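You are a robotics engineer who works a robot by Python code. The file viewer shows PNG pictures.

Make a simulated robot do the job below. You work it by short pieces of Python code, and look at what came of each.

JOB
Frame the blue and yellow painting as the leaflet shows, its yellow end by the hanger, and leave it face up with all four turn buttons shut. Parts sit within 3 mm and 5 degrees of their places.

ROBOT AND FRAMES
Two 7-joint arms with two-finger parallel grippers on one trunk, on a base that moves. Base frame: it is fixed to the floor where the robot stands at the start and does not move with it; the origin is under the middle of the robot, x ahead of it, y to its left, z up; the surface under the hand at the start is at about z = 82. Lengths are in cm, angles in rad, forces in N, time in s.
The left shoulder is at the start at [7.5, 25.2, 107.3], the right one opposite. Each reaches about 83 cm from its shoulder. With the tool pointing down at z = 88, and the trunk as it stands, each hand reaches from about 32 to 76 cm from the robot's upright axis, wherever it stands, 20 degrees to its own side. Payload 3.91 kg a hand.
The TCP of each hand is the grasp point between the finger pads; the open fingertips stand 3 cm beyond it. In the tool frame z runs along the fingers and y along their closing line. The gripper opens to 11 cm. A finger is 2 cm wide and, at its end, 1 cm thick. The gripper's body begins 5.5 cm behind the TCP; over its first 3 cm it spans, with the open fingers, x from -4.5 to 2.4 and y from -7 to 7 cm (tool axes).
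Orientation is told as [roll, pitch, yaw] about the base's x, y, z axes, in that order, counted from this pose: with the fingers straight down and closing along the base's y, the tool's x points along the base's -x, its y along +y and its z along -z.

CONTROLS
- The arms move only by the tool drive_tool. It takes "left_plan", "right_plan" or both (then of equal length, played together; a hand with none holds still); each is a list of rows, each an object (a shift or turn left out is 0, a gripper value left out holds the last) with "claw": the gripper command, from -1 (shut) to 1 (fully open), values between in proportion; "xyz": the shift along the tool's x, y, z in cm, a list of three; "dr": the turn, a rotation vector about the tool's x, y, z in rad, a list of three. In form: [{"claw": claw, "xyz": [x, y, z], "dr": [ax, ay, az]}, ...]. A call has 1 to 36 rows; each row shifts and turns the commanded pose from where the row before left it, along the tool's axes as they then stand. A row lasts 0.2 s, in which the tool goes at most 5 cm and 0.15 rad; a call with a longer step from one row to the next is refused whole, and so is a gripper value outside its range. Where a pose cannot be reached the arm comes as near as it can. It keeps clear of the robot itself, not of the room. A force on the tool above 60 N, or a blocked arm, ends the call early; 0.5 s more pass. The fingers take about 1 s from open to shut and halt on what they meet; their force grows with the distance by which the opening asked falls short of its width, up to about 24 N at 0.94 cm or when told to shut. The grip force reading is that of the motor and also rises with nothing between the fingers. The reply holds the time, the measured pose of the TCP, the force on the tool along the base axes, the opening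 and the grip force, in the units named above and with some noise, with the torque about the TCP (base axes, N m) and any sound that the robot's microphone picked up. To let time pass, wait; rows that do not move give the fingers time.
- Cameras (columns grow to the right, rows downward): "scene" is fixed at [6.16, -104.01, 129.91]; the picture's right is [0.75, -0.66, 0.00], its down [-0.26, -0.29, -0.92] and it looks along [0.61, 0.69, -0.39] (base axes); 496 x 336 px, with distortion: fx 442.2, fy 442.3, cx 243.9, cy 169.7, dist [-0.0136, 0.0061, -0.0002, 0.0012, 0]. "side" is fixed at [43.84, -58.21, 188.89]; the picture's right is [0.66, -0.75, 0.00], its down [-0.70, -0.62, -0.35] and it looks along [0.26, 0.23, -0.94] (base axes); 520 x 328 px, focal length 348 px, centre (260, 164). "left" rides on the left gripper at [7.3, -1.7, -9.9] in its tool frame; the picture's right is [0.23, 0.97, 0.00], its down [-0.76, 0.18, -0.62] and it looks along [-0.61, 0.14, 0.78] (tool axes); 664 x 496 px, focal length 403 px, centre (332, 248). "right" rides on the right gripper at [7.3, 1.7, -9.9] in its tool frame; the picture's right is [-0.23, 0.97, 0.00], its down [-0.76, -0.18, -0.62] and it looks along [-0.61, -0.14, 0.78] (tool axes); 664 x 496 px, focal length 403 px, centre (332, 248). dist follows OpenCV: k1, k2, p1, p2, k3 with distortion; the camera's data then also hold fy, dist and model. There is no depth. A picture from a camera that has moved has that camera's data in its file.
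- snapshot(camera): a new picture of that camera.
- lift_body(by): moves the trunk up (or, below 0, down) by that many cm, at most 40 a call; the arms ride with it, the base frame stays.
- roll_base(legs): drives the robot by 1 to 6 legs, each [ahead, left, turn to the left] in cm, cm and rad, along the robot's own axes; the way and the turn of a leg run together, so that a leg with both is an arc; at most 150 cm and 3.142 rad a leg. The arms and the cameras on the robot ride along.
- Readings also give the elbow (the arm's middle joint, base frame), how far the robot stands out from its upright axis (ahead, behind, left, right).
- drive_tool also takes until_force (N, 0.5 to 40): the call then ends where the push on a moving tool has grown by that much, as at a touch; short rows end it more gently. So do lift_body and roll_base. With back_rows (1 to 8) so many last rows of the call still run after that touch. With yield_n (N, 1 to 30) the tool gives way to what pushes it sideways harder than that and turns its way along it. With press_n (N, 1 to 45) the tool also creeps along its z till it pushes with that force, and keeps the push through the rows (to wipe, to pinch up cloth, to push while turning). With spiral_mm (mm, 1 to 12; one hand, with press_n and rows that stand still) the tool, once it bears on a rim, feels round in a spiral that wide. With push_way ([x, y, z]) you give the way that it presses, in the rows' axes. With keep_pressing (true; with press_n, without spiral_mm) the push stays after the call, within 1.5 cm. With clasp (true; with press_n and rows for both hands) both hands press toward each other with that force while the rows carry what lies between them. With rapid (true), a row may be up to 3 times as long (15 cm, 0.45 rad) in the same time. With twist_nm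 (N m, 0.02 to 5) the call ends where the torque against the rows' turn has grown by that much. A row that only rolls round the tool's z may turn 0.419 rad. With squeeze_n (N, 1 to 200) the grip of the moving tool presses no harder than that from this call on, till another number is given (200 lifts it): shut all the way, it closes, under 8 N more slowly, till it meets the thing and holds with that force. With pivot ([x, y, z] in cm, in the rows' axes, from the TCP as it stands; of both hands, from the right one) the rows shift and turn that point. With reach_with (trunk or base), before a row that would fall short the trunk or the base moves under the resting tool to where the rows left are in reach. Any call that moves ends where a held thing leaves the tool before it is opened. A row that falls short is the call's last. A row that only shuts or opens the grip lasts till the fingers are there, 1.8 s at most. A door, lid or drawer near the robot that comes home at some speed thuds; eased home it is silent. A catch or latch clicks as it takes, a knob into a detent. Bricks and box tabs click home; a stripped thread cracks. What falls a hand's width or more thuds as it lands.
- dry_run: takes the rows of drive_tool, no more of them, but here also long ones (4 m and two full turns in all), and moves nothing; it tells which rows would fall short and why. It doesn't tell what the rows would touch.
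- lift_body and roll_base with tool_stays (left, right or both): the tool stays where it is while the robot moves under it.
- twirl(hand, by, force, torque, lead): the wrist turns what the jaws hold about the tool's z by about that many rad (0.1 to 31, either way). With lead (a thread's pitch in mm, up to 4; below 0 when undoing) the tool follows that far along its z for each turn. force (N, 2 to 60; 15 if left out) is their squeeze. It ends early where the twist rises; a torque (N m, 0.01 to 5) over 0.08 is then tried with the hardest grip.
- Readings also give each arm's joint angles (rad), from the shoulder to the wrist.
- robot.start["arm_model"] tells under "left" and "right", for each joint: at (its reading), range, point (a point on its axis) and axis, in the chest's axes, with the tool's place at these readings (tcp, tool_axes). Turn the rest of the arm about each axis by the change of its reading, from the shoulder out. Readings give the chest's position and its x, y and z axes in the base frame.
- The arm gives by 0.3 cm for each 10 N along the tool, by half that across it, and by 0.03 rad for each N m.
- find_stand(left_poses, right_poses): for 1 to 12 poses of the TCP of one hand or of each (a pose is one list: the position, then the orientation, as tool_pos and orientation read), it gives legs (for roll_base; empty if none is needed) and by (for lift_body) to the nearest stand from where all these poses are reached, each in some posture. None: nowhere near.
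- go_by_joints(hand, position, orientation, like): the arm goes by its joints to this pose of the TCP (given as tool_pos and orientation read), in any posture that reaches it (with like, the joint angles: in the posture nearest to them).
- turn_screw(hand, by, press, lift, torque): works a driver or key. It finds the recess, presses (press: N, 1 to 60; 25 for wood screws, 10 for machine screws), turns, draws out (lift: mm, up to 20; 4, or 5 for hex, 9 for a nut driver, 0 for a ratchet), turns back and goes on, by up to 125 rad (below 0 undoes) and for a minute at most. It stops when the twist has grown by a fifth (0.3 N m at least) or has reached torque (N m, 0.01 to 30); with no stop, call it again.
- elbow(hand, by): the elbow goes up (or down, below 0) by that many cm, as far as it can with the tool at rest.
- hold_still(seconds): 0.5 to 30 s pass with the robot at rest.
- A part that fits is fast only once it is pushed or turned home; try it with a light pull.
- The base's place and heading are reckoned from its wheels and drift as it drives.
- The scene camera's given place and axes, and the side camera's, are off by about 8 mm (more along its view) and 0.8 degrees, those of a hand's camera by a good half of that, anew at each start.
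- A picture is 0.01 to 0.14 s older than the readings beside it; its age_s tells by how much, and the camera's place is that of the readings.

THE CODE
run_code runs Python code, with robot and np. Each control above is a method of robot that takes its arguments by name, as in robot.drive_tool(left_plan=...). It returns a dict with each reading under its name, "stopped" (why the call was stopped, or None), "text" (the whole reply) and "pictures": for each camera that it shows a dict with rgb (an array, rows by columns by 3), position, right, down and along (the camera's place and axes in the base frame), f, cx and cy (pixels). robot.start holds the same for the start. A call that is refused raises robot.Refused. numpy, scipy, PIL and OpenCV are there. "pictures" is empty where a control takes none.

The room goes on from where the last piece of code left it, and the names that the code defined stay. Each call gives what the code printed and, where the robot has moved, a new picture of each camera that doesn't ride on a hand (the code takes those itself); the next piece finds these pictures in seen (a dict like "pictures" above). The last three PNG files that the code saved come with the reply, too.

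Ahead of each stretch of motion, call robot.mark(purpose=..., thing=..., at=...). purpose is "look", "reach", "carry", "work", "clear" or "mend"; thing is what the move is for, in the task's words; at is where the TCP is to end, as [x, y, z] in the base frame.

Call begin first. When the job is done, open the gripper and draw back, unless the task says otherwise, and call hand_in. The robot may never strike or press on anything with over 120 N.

Request:
begin()

```text
The code runs in /workdir/runs/start0.
t: 0.0
left_tool_pos: [43.1, 3.44, 111.86]
left_orientation: [0.001, -0.001, 0.002]
left_contact_force: [-0.2, 0.3, -0.4]
left_moment: [-0.02, 0.03, -0.04]
left_finger_gap: 11.01
left_grip_force: 0.0
left_joint angles: [2.454, 0.276, -1.25, 1.651, -1.196, 1.934, -1.642]
left_elbow: [38.25, 31.75, 118.69]
right_tool_pos: [42.75, -32.81, 108.9]
right_orientation: [0.0, -0.001, 0.001]
right_contact_force: [0.0, 0.0, 0.8]
right_moment: [-0.01, -0.05, -0.01]
right_finger_gap: 10.98
right_grip_force: 0.0
right_joint angles: [0.234, 2.265, 0.606, 1.929, 2.248, -1.508, 0.658]
right_elbow: [16.71, -49.75, 127.89]
trunk travel left (down, up): [-33.6, 17.8]
robot x, y, heading: [-0.17, -0.21, -0.001]
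stands out: [48.1, 30.9, 38.3, 57.8]
chest position: [5.67, -0.05, 108.45]
chest axes: [[0.8518, 0.0, -0.5239], [0.0, 1.0, 0.0], [0.5239, 0.0, 0.8518]]
at 0 s; pictures: scene, side
```

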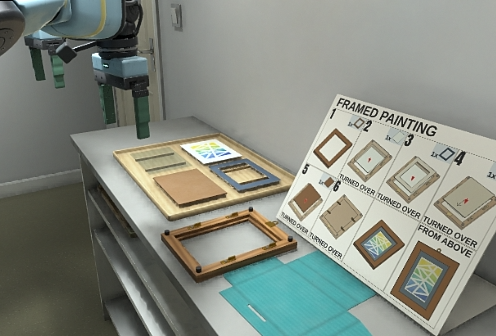

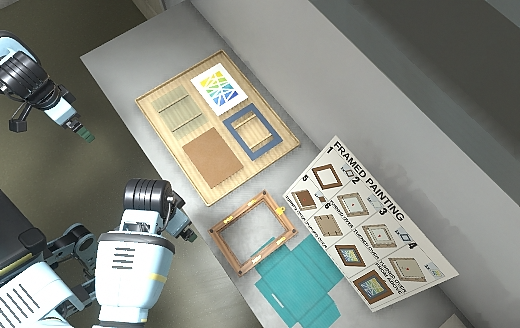

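```python
from PIL import Image
import cv2
print(robot.start.keys())
def save(rgb,name,box=None,s=1):
    im=Image.fromarray(np.asarray(rgb).astype(np.uint8))
    if box: im=im.crop(box)
    if s!=1: im=im.resize((int(im.width*s),int(im.height*s)),Image.BICUBIC)
    im.save(name)
P=robot.start['pictures']
print({k:{a:b for a,b in v.items() if a!='rgb'} for k,v in P.items()})
save(P['scene']['rgb'],'a.png',(270,85,496,336),5)
save(P['scene']['rgb'],'b.png',(100,120,340,336),5)
save(P['side']['rgb'],'c.png',(120,40,360,328),4)
print(robot.start['arm_model'])
```

```text
dict_keys(['stopped', 'text', 't', 'left_tool_pos', 'left_orientation', 'left_contact_force', 'left_moment', 'left_finger_gap', 'left_grip_force', 'left_joint angles', 'left_elbow', 'right_tool_pos', 'right_orientation', 'right_contact_force', 'right_moment', 'right_finger_gap', 'right_grip_force', 'right_joint angles', 'right_elbow', 'trunk travel left (down, up)', 'robot x, y, heading', 'stands out', 'chest position', 'chest axes', 'pictures', 'arm_model'])
{'scene': {'position': array([   6.16, -104.01,  129.91]), 'right': array([ 0.7475, -0.6643,  0.    ]), 'down': array([-0.2609, -0.2935, -0.9197]), 'along': array([ 0.6109,  0.6874, -0.3927]), 'f': 442.2, 'cx': 243.9, 'cy': 169.7, 'fy': 442.3, 'dist': array([-0.0136,  0.0061, -0.0002,  0.0012,  0.    ]), 'model': 'radial', 'age_s': 0.108}, 'right': {'position': array([ 35.36, -31.22, 118.84]), 'right': array([ 0.2264,  0.974 , -0.0015]), 'down': array([ 0.7616, -0.1761,  0.6237]), 'along': array([ 0.6072, -0.1424, -0.7817]), 'f': 402.8, 'cx': 332.0, 'cy': 248.0, 'age_s': 0.036}, 'left': {'position': array([ 35.83,   1.62, 121.57]), 'right': array([-0.2291,  0.9734, -0.0013]), 'down': array([0.7602, 0.1799, 0.6243]), 'along': array([ 0.6079,  0.1421, -0.7812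]), 'f': 402.8, 'cx': 332.0, 'cy': 248.0, 'age_s': 0.049}, 'side': {'position': array([ 43.84, -58.21, 188.89]), 'right': array([ 0.6628, -0.7488,  0.    ]), 'down': array([-0.7016, -0.621 , -0.3495]), 'along': array([ 0.2617,  0.2316, -0.9369]), 'f': 348.1, 'cx': 260.0, 'cy': 164.0, 'age_s': 0.072}}
{'left': {'at': [2.45323, 0.27576, -1.25018, 1.65178, -1.19625, 1.93365, -1.64288], 'range': [[-1.15192, 2.96706], [-0.40143, 2.56563], [-2.56563, 2.56563], [0.03491, 2.51327], [-2.86234, 2.86234], [-2.00713, 2.00713], [-3.00197, 3.00197]], 'point': [[2.0, 18.2, 0.0], [2.0, 25.2, 0.0], [8.1, 27.92, 7.42], [22.11, 31.52, 25.93], [22.65, 22.95, 31.57], [19.97, 3.48, 38.64], [22.85, 3.47, 33.96]], 'axis': [[0.0, -1.0, 0.0], [-0.7722, 0.0, 0.6353], [-0.6113, -0.2723, -0.7431], [0.7874, -0.3033, -0.5367], [0.1285, 0.9322, -0.3384], [0.8492, 0.0728, 0.5231], [-0.5245, 0.0006, 0.8514]], 'slides': [False, False, False, False, False, False, False], 'tcp': [29.94, 3.47, 22.47], 'tool_axes': [[-0.8514, -0.0008, -0.5245], [-0.0004, 1.0, -0.0009], [0.5245, -0.0006, -0.8514]]}, 'right': {'at': [0.23457, 2.26474, 0.60493, 1.92807, 2.24764, -1.50744, 0.65729], 'range': [[-1.15192, 2.96706], [-0.40143, 2.56563], [-2.56563, 2.56563], [0.03491, 2.51327], [-2.86234, 2.86234], [-2.00713, 2.00713], [-3.00197, 3.00197]], 'point': [[2.0, -18.2, 0.0], [2.0, -25.2, 0.0], [0.52, -32.88, 6.21], [-0.85, -49.69, 22.55], [6.41, -45.48, 28.48], [21.16, -32.74, 36.0], [24.04, -32.74, 31.32]], 'axis': [[0.0, -1.0, 0.0], [-0.9726, 0.0, -0.2324], [-0.1486, -0.7688, 0.622], [-0.7001, 0.526, 0.4828], [0.7063, 0.6096, 0.3599], [0.5203, -0.7917, 0.32], [0.5238, 0.0, -0.8518]], 'slides': [False, False, False, False, False, False, False], 'tcp': [31.11, -32.74, 19.82], 'tool_axes': [[-0.8518, 0.0001, -0.5238], [0.0001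, 1.0, 0.0001], [0.5238, 0.0, -0.8518]]}}
at 0 s; pictures: a.png, b.png, c.png
```

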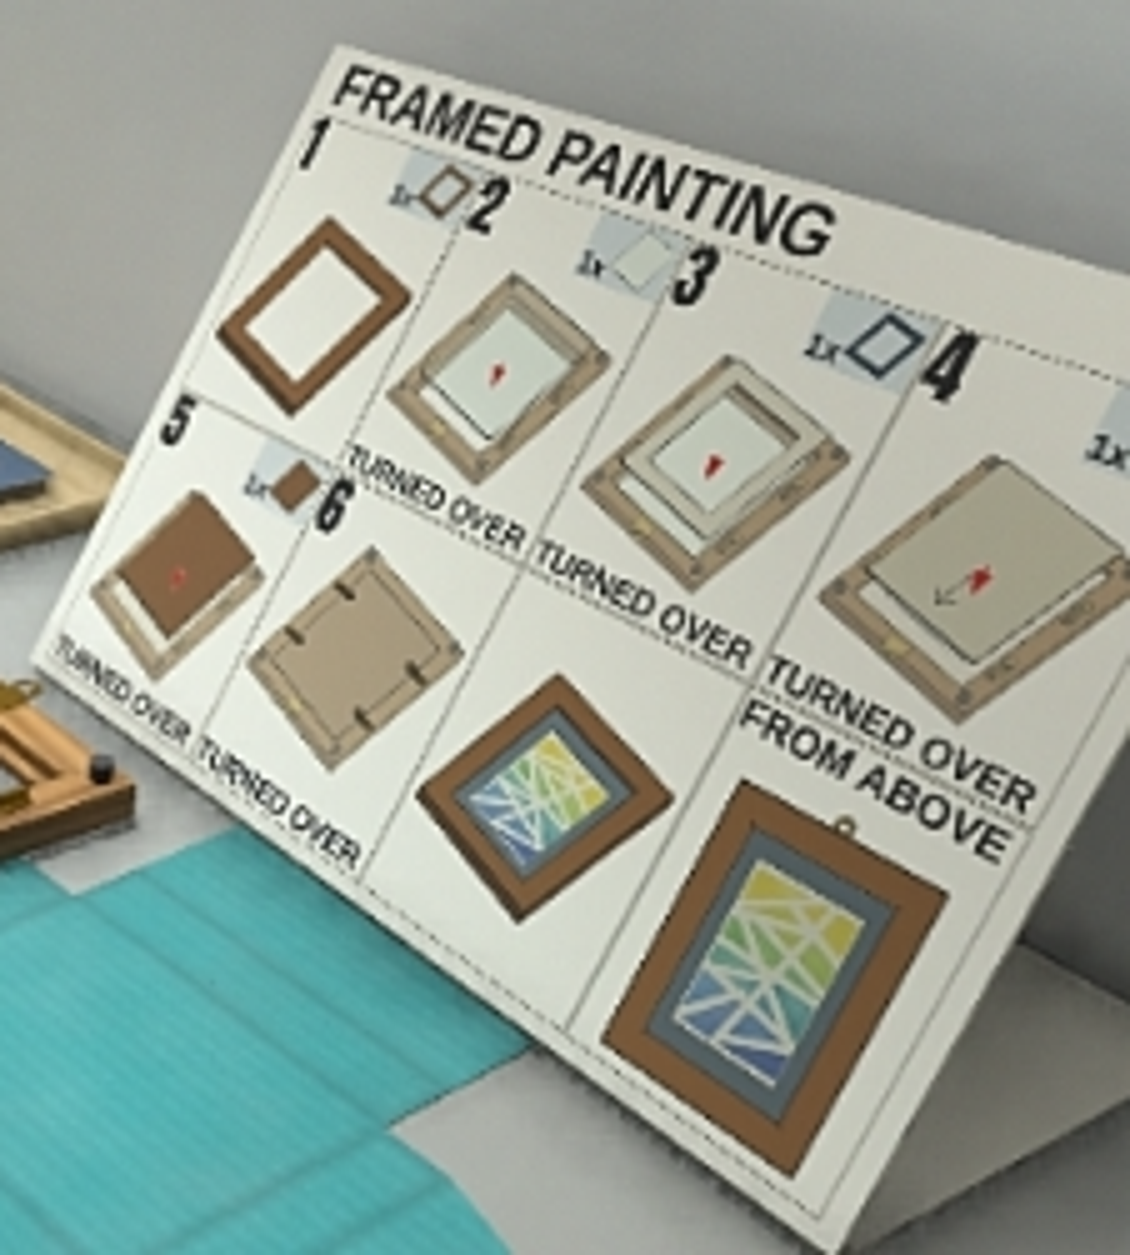

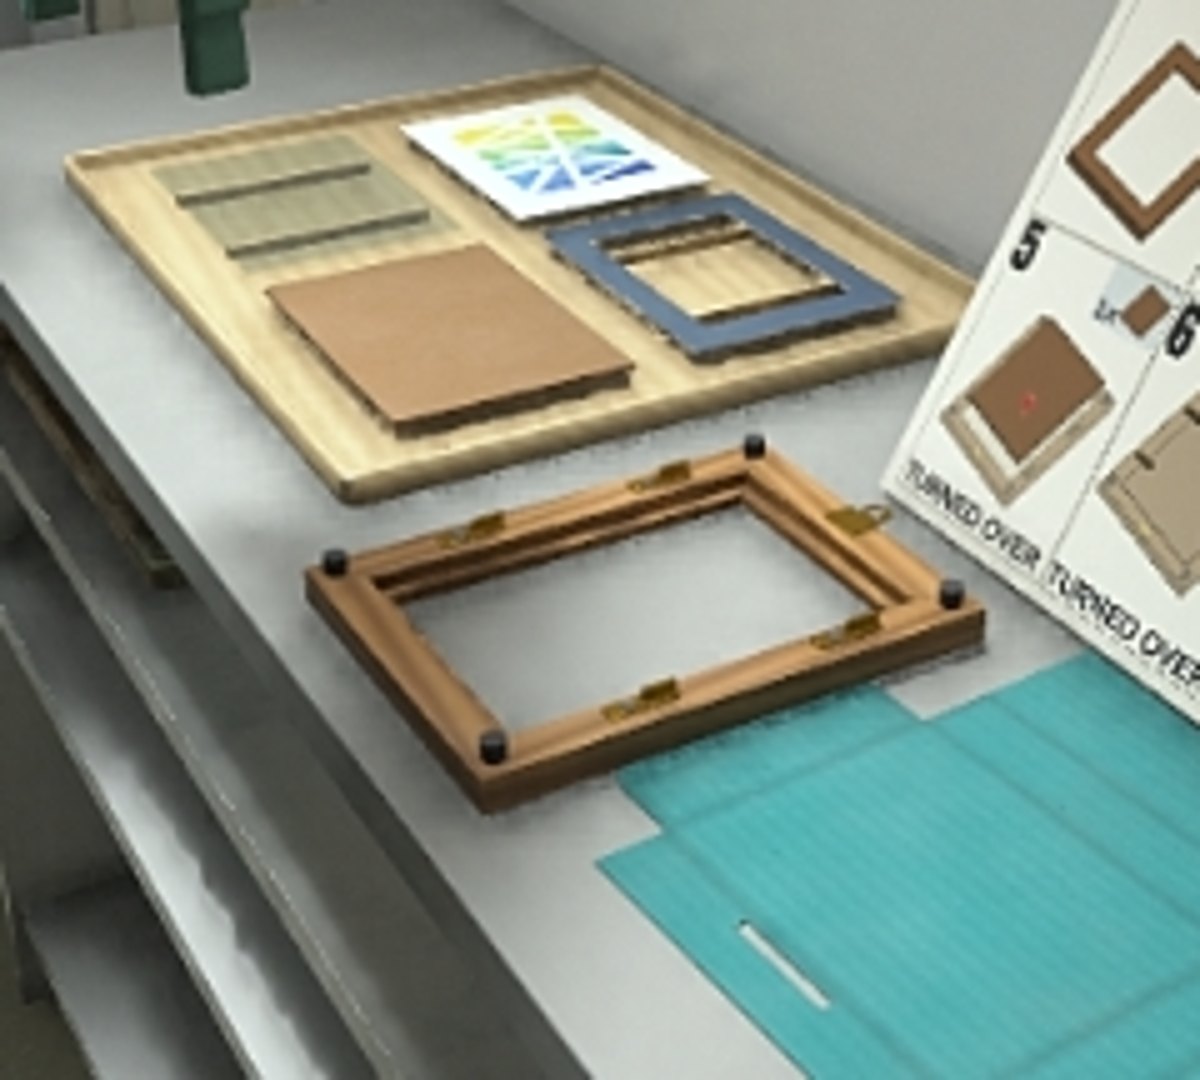

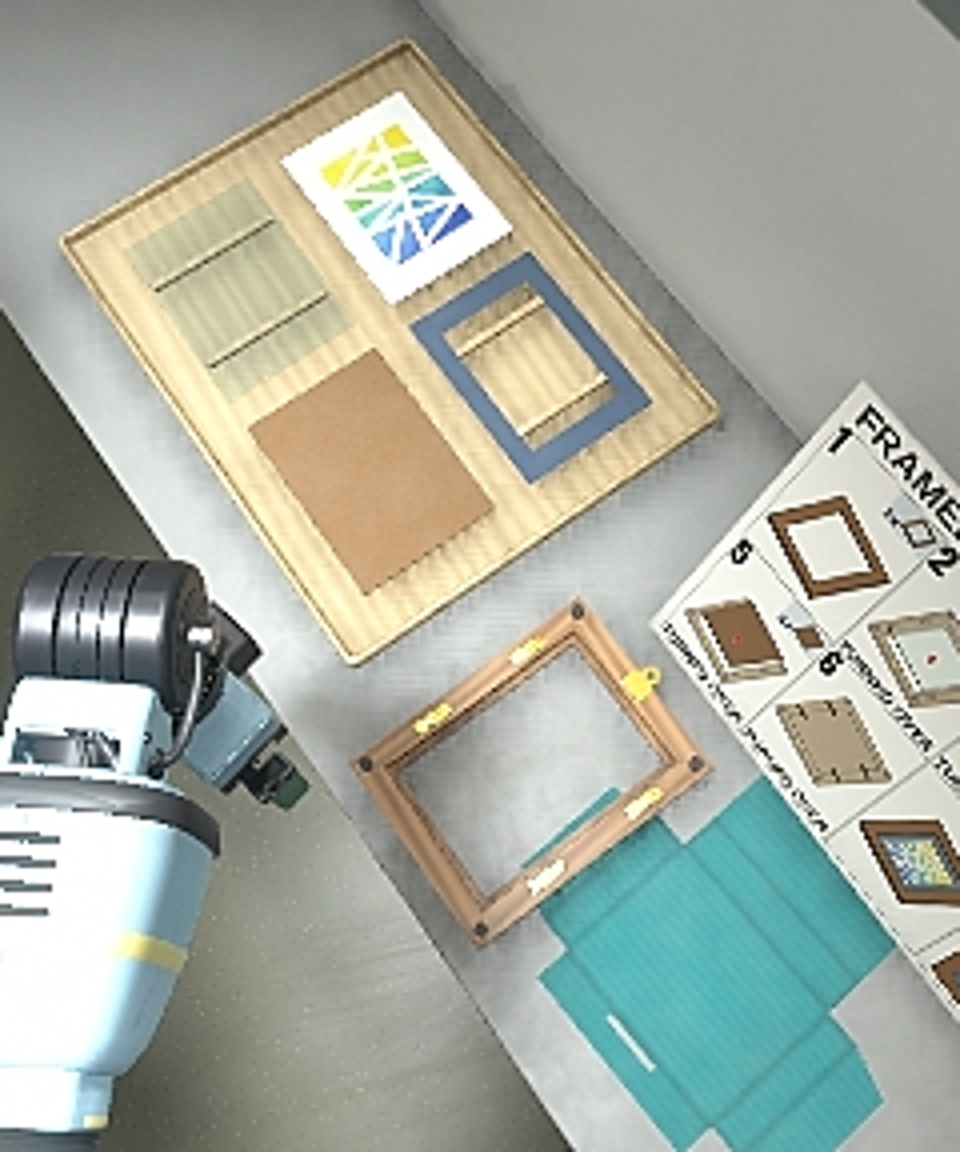

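```python
save(P['left']['rgb'],'a.png',None,2)
save(P['right']['rgb'],'b.png',None,2)
save(P['side']['rgb'],'c.png',(275,125,470,320),6)
```

```text
at 0 s; pictures: a.png, b.png, c.png
```

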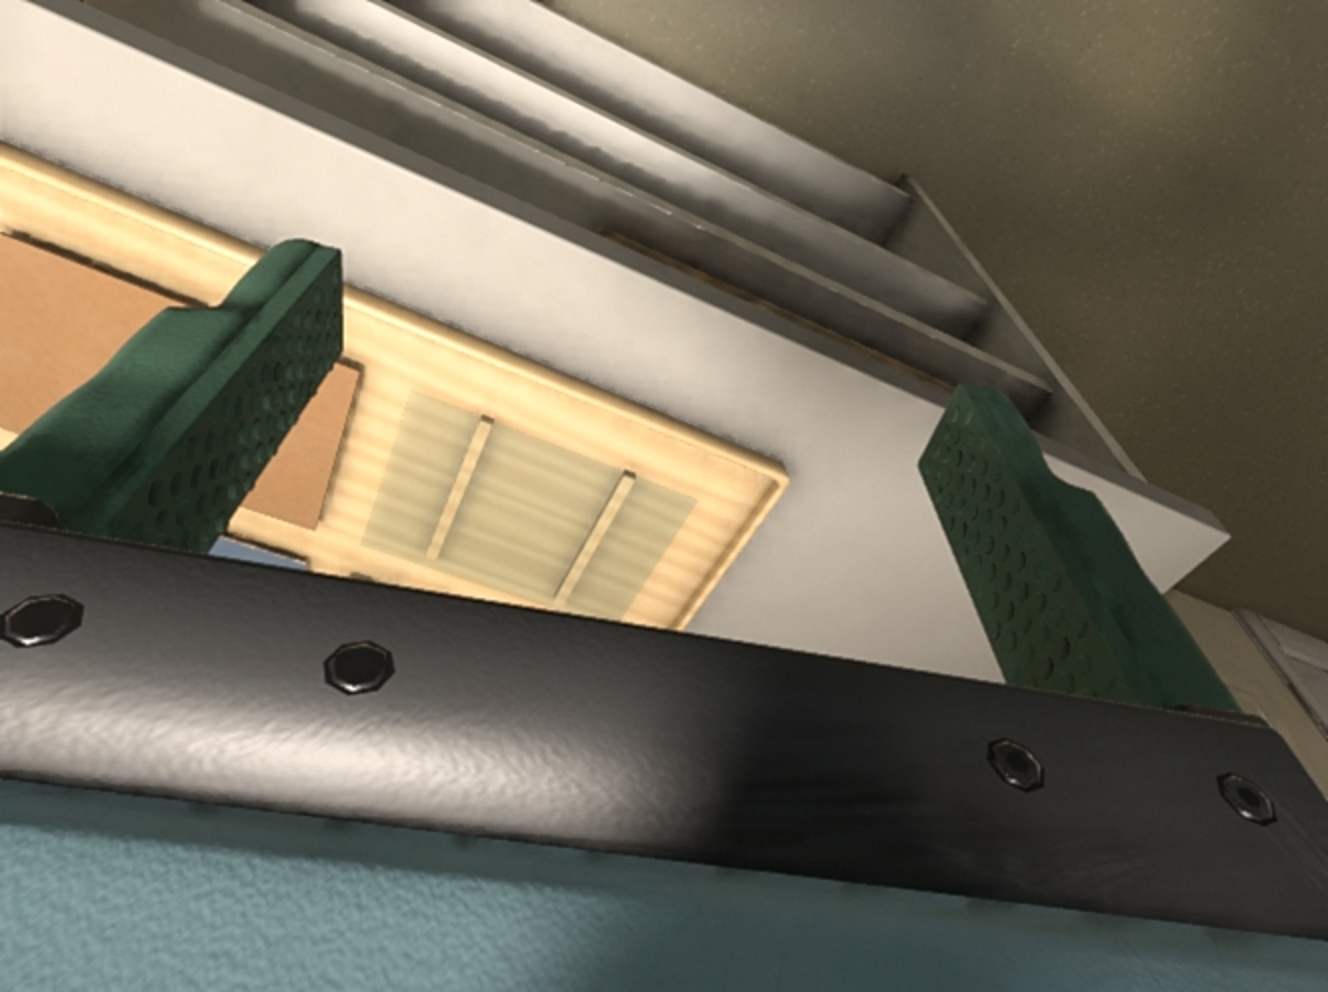

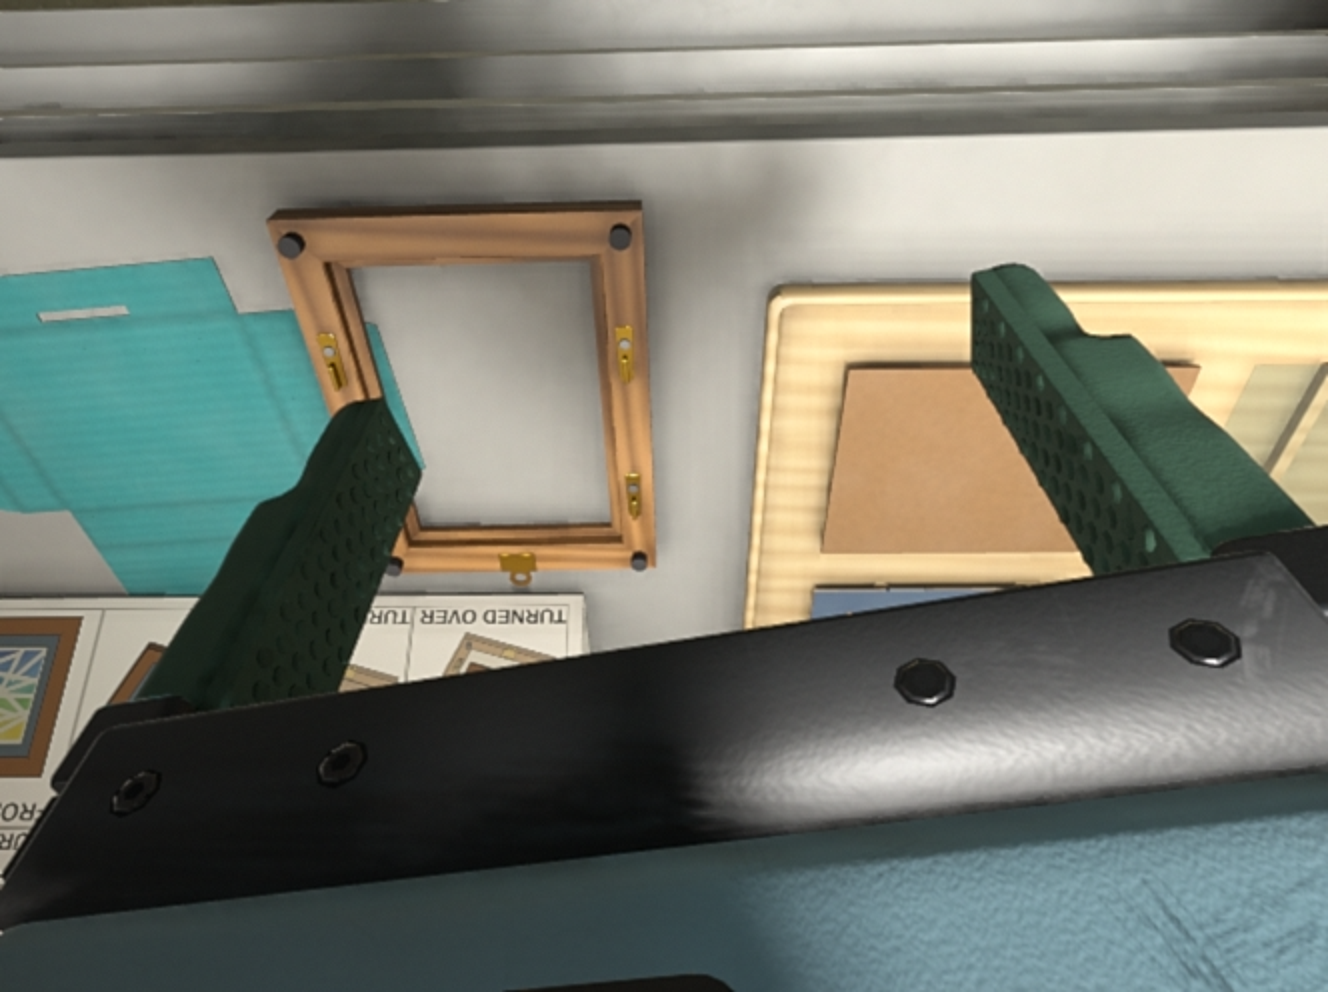

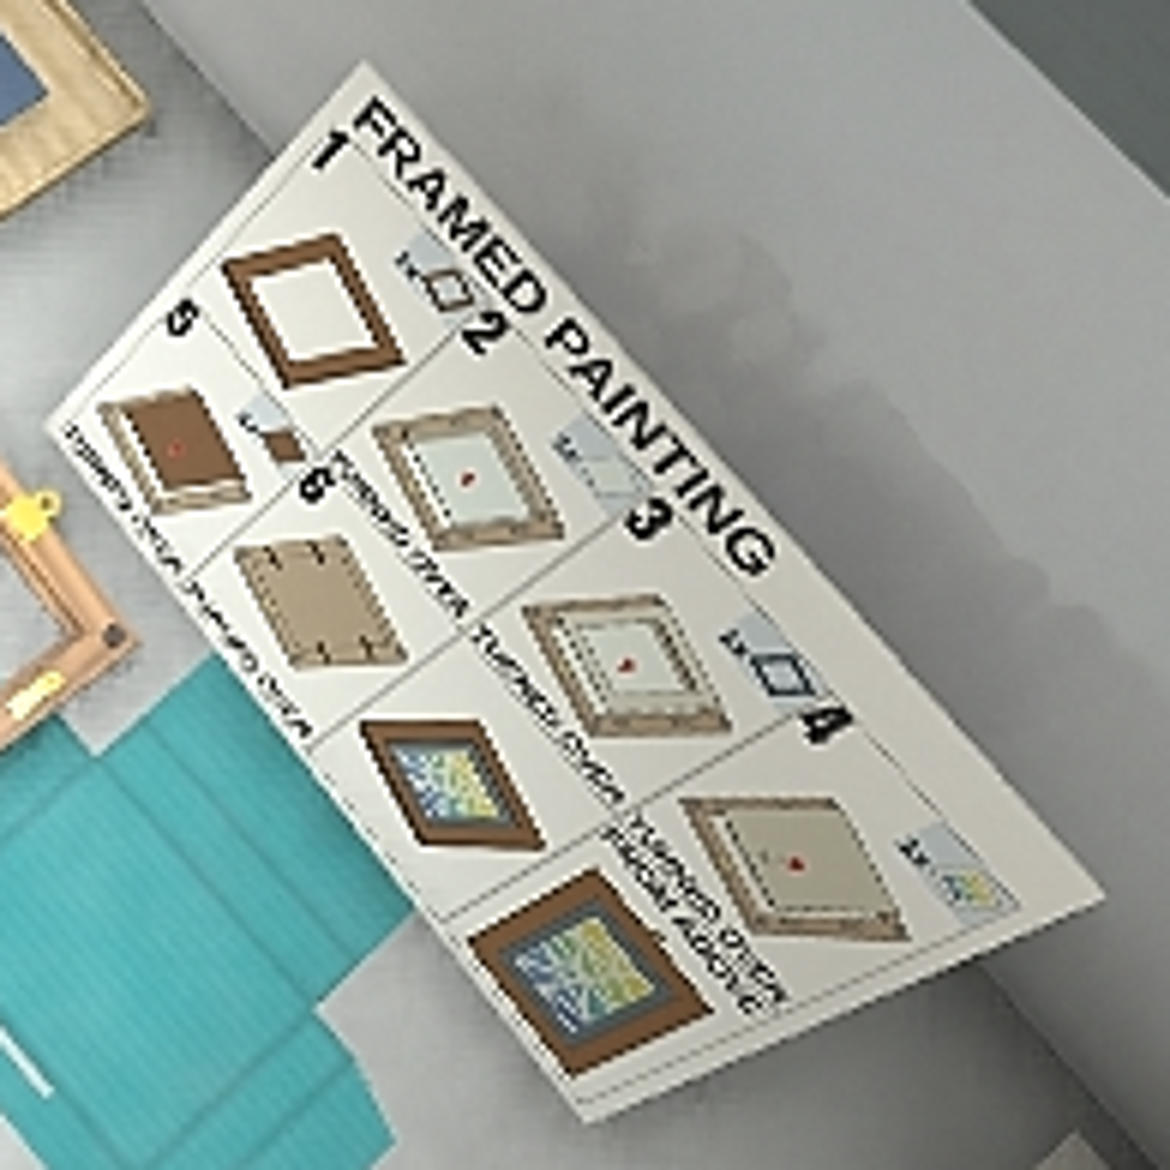

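```python
from scipy.spatial.transform import Rotation as Rot
from scipy.optimize import least_squares
def snap(cam,n=1):
    acc=None
    for i in range(n):
        r=robot.snapshot(camera=cam); p=r['pictures'][cam]
        acc=p['rgb'].astype(float) if acc is None else acc+p['rgb']
    p=dict(p); p['rgb']=(acc/n).round().astype(np.uint8); p['r']={k:v for k,v in r.items() if k!='pictures'}
    return p
def proj(p,X):
    X=np.asarray(X,float); d=X-p['position']
    x=d@p['right']/(d@p['along']); y=d@p['down']/(d@p['along'])
    if 'dist' in p:
        k1,k2,p1,p2,k3=p['dist']; r2=x*x+y*y; s=1+k1*r2+k2*r2*r2
        x,y=x*s+2*p1*x*y+p2*(r2+2*x*x), y*s+p1*(r2+2*y*y)+2*p2*x*y
    return np.stack([p['cx']+p['f']*x,p['cy']+p.get('fy',p['f'])*y],-1)
def ray(p,uv):
    x=(uv[0]-p['cx'])/p['f']; y=(uv[1]-p['cy'])/p.get('fy',p['f'])
    if 'dist' in p:
        x,y=cv2.undistortPoints(np.array([[[x,y]]]),np.eye(3),np.array(p['dist']))[0,0]
    d=p['along']+x*p['right']+y*p['down']; return d/np.linalg.norm(d)
def onz(p,uv,z):
    d=ray(p,uv); return p['position']+d*(z-p['position'][2])/d[2]
def ortho(p,z,x0,x1,y0,y1,s=20,grid=5):
    # picture: up = +x, left = +y
    xs=np.arange(x1,x0,-1/s); ys=np.arange(y1,y0,-1/s)
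    X,Y=np.meshgrid(xs,ys,indexing='ij')
    uv=proj(p,np.stack([X,Y,np.full_like(X,z)],-1)).astype(np.float32)-0.5
    im=cv2.remap(np.ascontiguousarray(p['rgb']),uv[...,0],uv[...,1],cv2.INTER_CUBIC)
    if grid:
        ov=im.copy()
        for x in np.arange(np.ceil(x0/grid)*grid,x1,grid):
            r=int(round((x1-x)*s)); cv2.line(ov,(0,r),(im.shape[1],r),(255,0,0),1); cv2.putText(im,'%g'%x,(2,r-2),0,0.5,(255,0,0),1); cv2.putText(ov,'%g'%x,(2,r-2),0,0.5,(255,0,0),1)
        for y in np.arange(np.ceil(y0/grid)*grid,y1,grid):
            c=int(round((y1-y)*s)); cv2.line(ov,(c,0),(c,im.shape[0]),(255,0,0),1); cv2.putText(im,'%g'%y,(c+2,14),0,0.5,(255,0,0),1); cv2.putText(ov,'%g'%y,(c+2,14),0,0.5,(255,0,0),1)
        im=cv2.addWeighted(im,0.6,ov,0.4,0)
    return im
def zoom(p,name,box,s,step=10,pts=None):
    rgb=p['rgb'] if isinstance(p,dict) else p
    im=np.array(Image.fromarray(rgb).crop(box).resize((int((box[2]-box[0])*s),int((box[3]-box[1])*s)),Image.BICUBIC))
    if step:
        for u in range(int(np.ceil(box[0]/step)*step),box[2],step):
            c=int((u-box[0])*s); cv2.line(im,(c,0),(c,8),(255,0,0),1); cv2.putText(im,str(u),(c+2,18),0,0.4,(255,0,0),1)
        for v in range(int(np.ceil(box[1]/step)*step),box[3],step):
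            r=int((v-box[1])*s); cv2.line(im,(0,r),(8,r),(255,0,0),1); cv2.putText(im,str(v),(10,r+4),0,0.4,(255,0,0),1)
    if pts is not None:
        for u,v in pts:
            cv2.drawMarker(im,(int(round((u-box[0])*s)),int(round((v-box[1])*s))),(255,0,255),cv2.MARKER_CROSS,12,1)
    if name: Image.fromarray(im).save(name)
    return im
S0={c:snap(c,4) for c in ['scene','side','left','right']}
print(S0['scene']['r'])
zoom(S0['scene'],'a.png',(105,125,305,225),7)
zoom(S0['side'],'b.png',(130,45,305,212),7)
zoom(S0['right'],'c.png',(120,85,350,305),5)
```

```text
{'stopped': None, 'text': 'taken', 'taken': ''}
at 0 s; pictures: a.png, b.png, c.png
```

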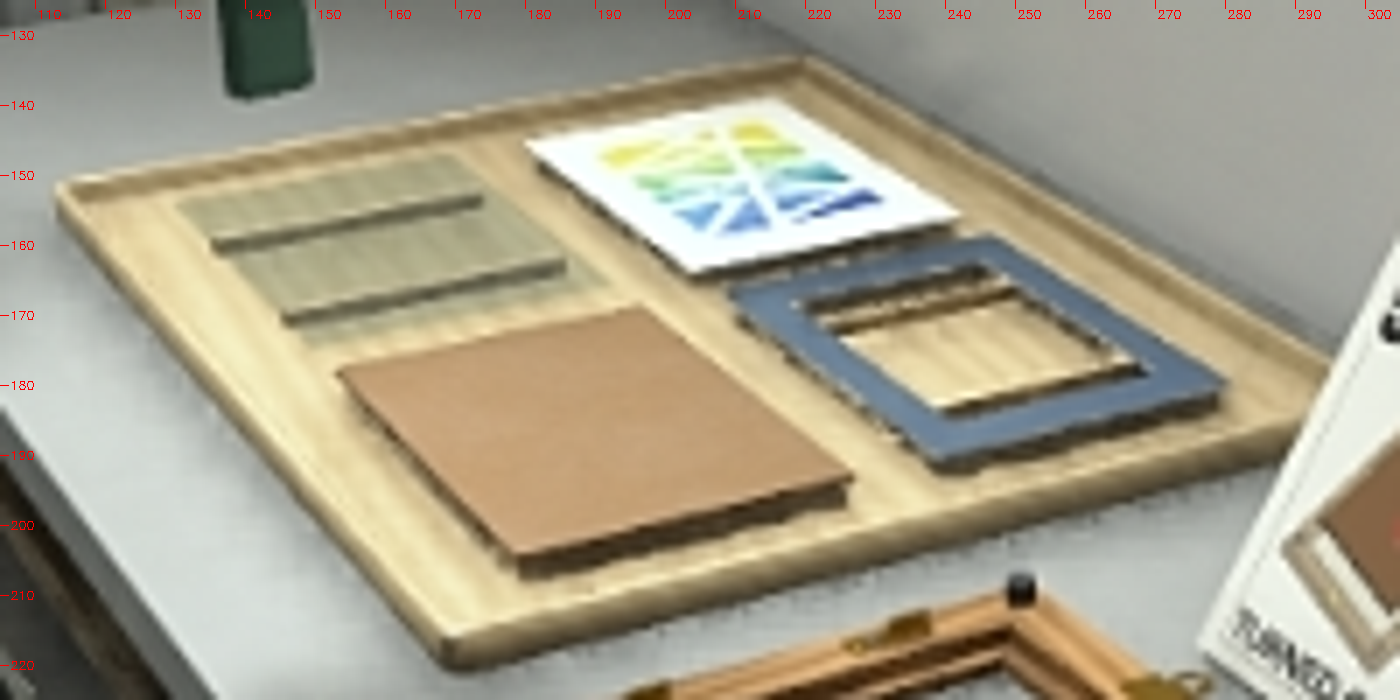

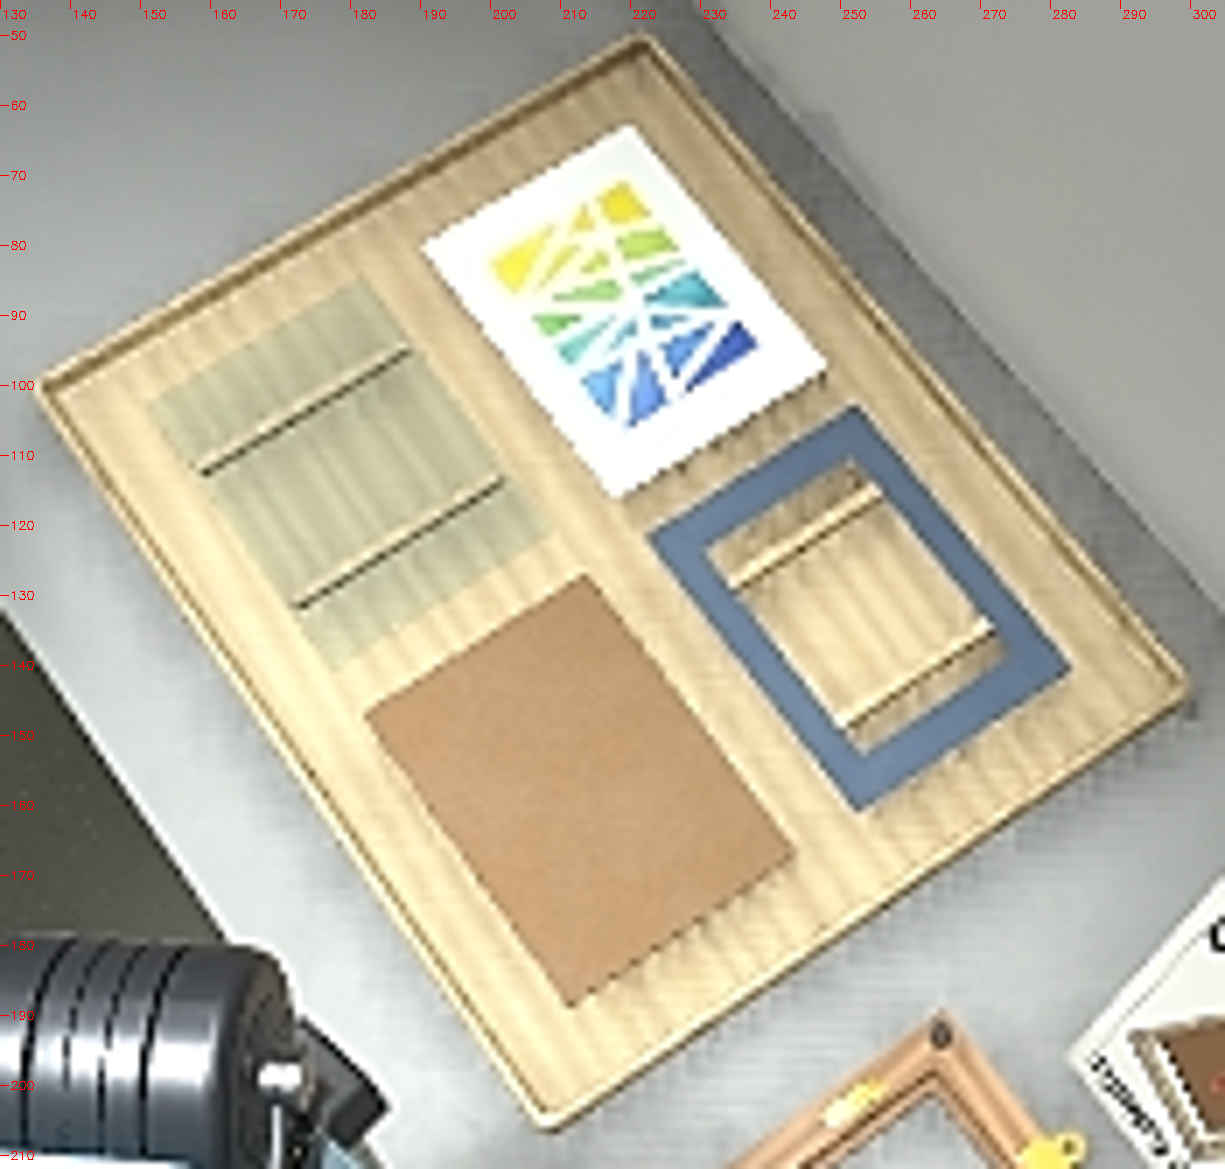

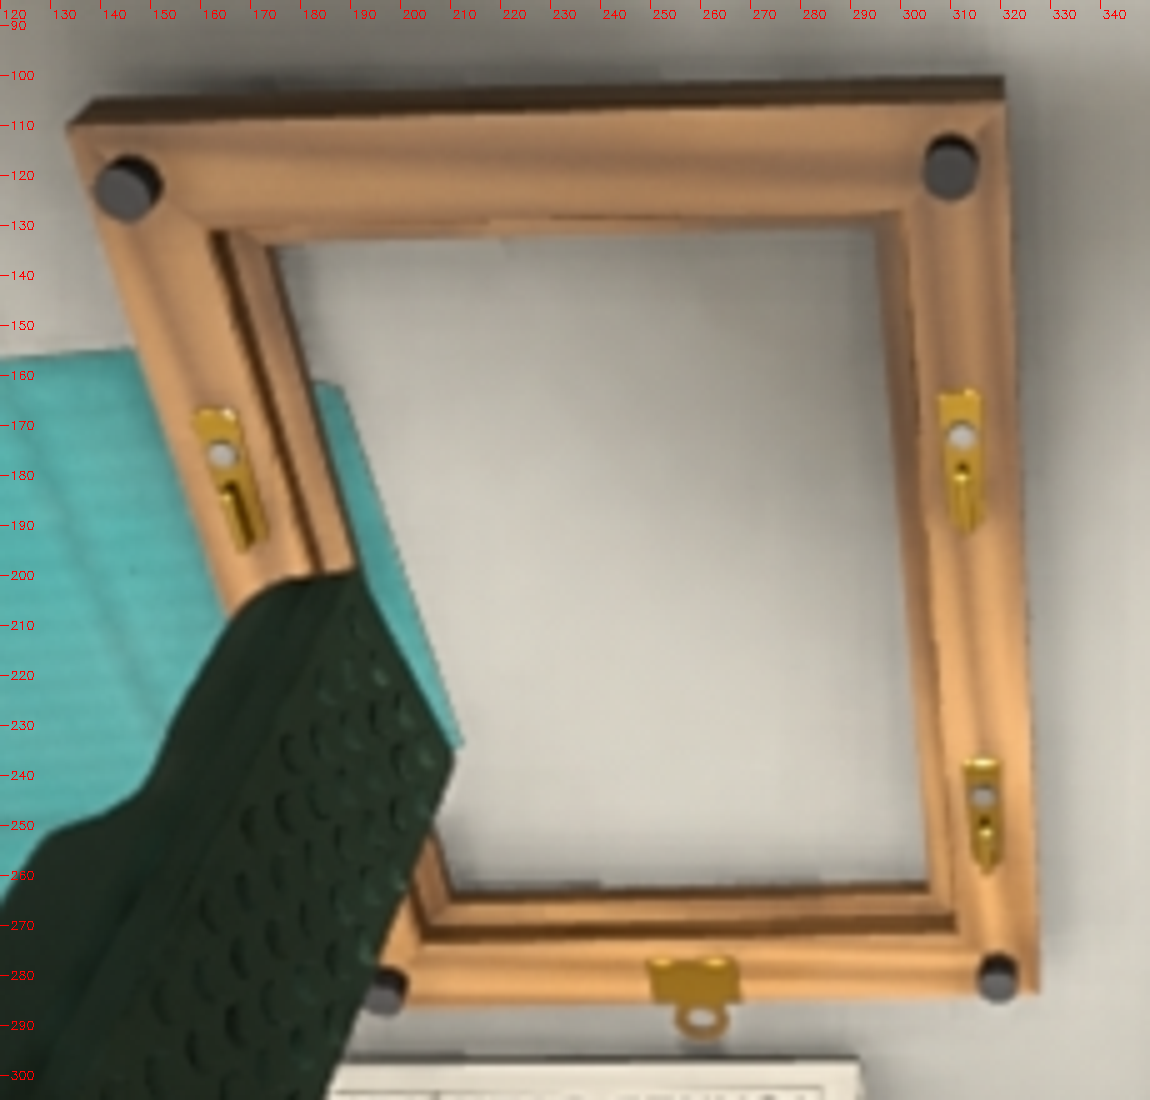

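```python
zoom(S0['scene'],'a.png',(150,195,310,290),9)
zoom(S0['side'],'b.png',(200,180,310,285),10)
zoom(S0['left'],'c.png',(100,160,410,325),4.5)
```

```text
at 0 s; pictures: a.png, b.png, c.png
```

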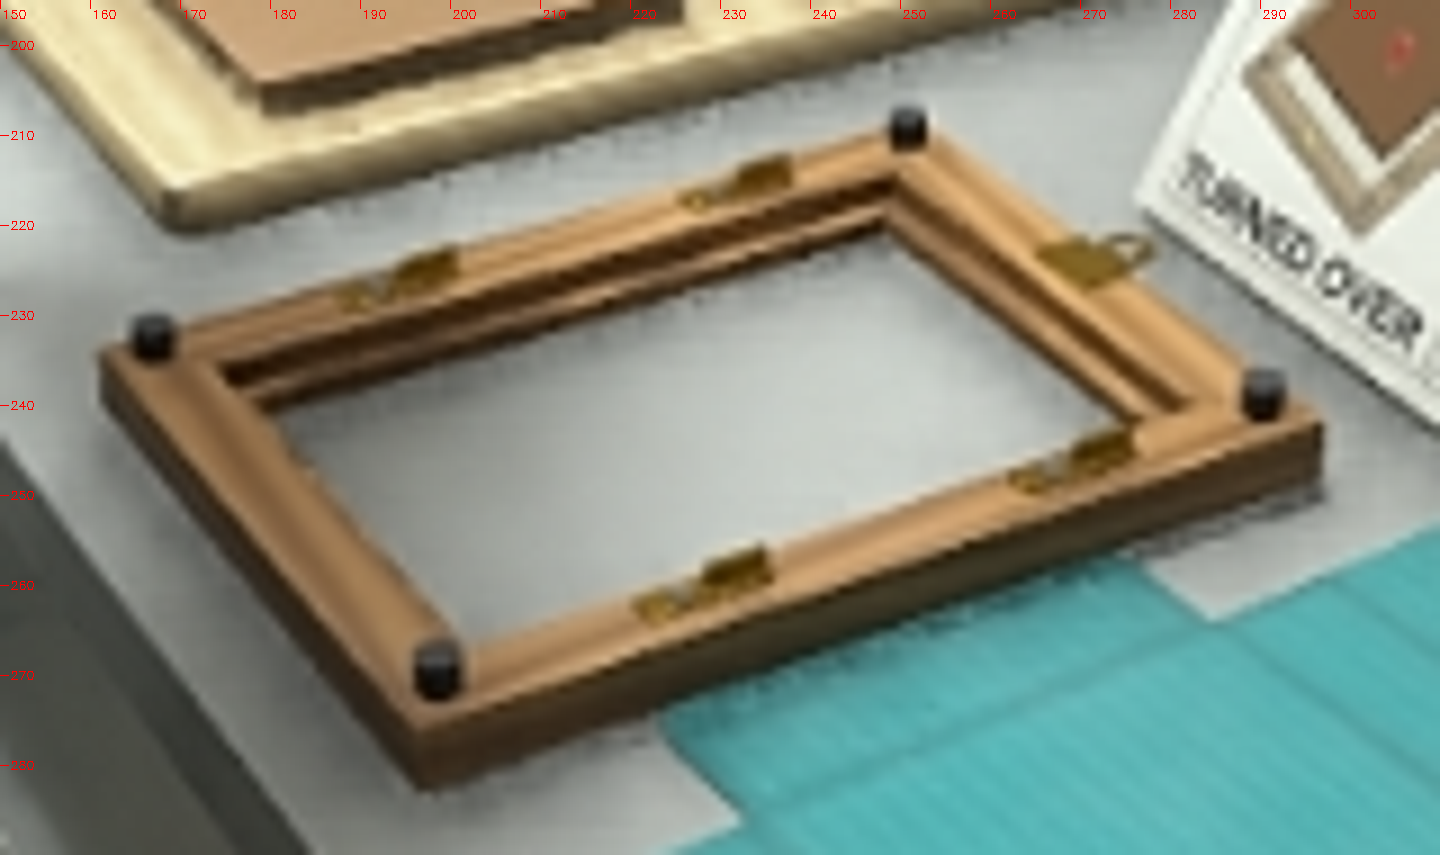

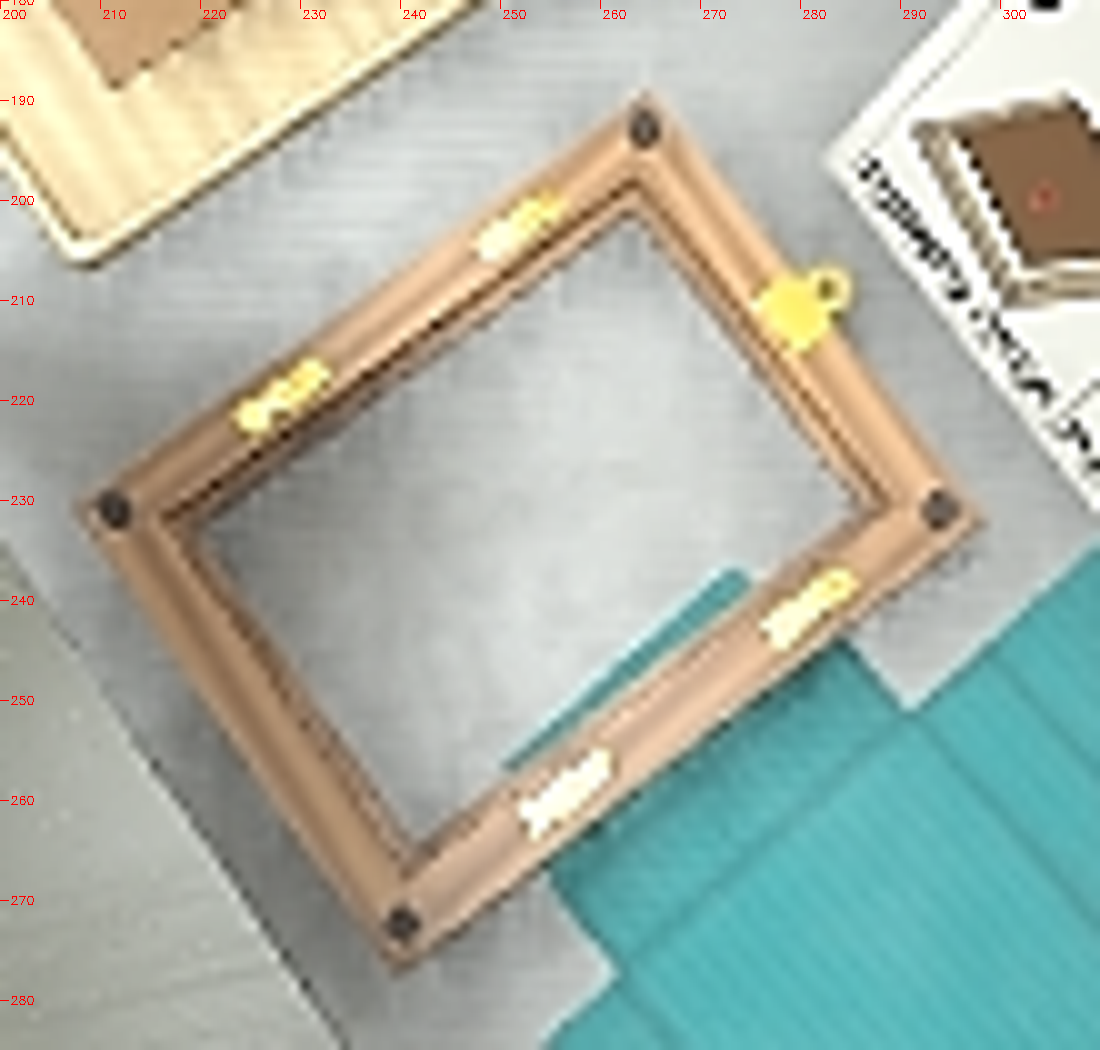

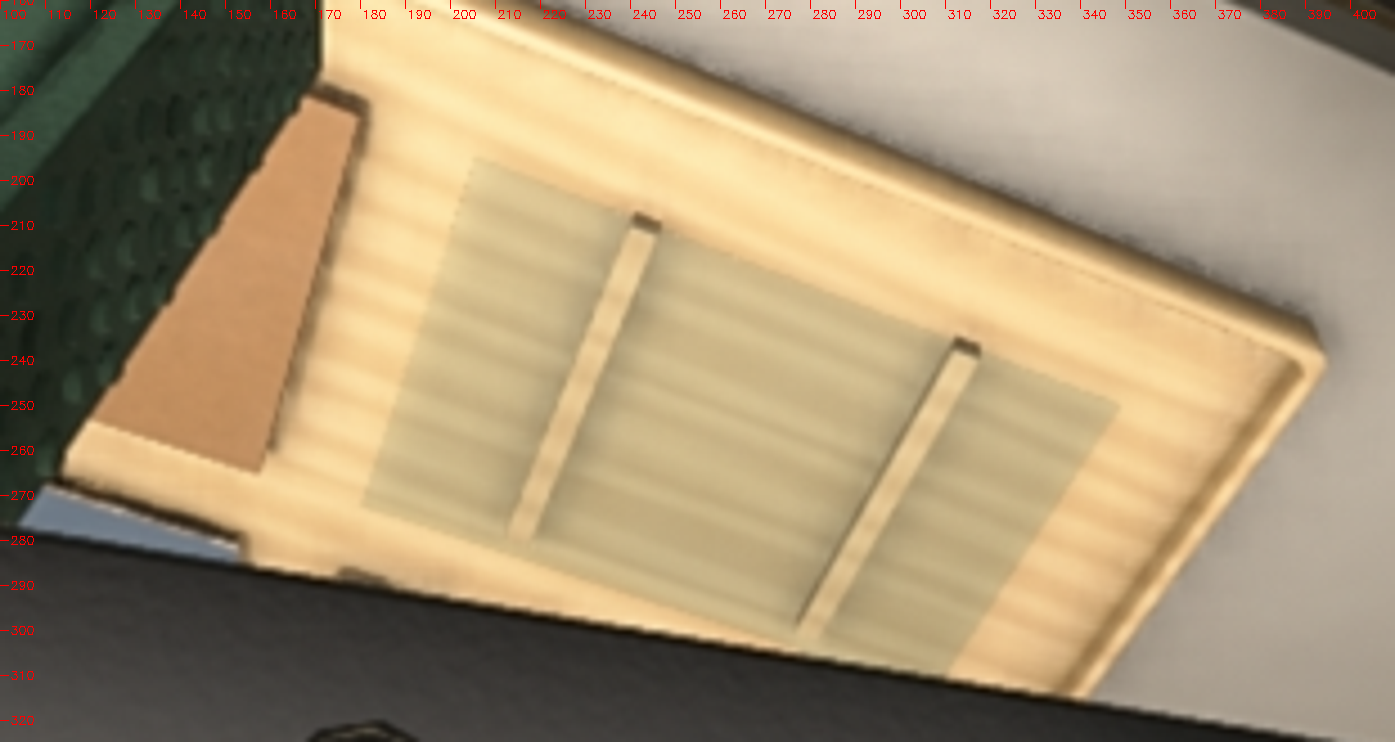

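```python
zoom(S0['right'],'a.png',(360,125,664,325),4.5)
zoom(S0['left'],'b.png',(0,60,200,300),4.5)
Image.fromarray(ortho(S0['side'],82,25,100,-85,40,11)).save('c.png')
```

```text
at 0 s; pictures: a.png, b.png, c.png
```

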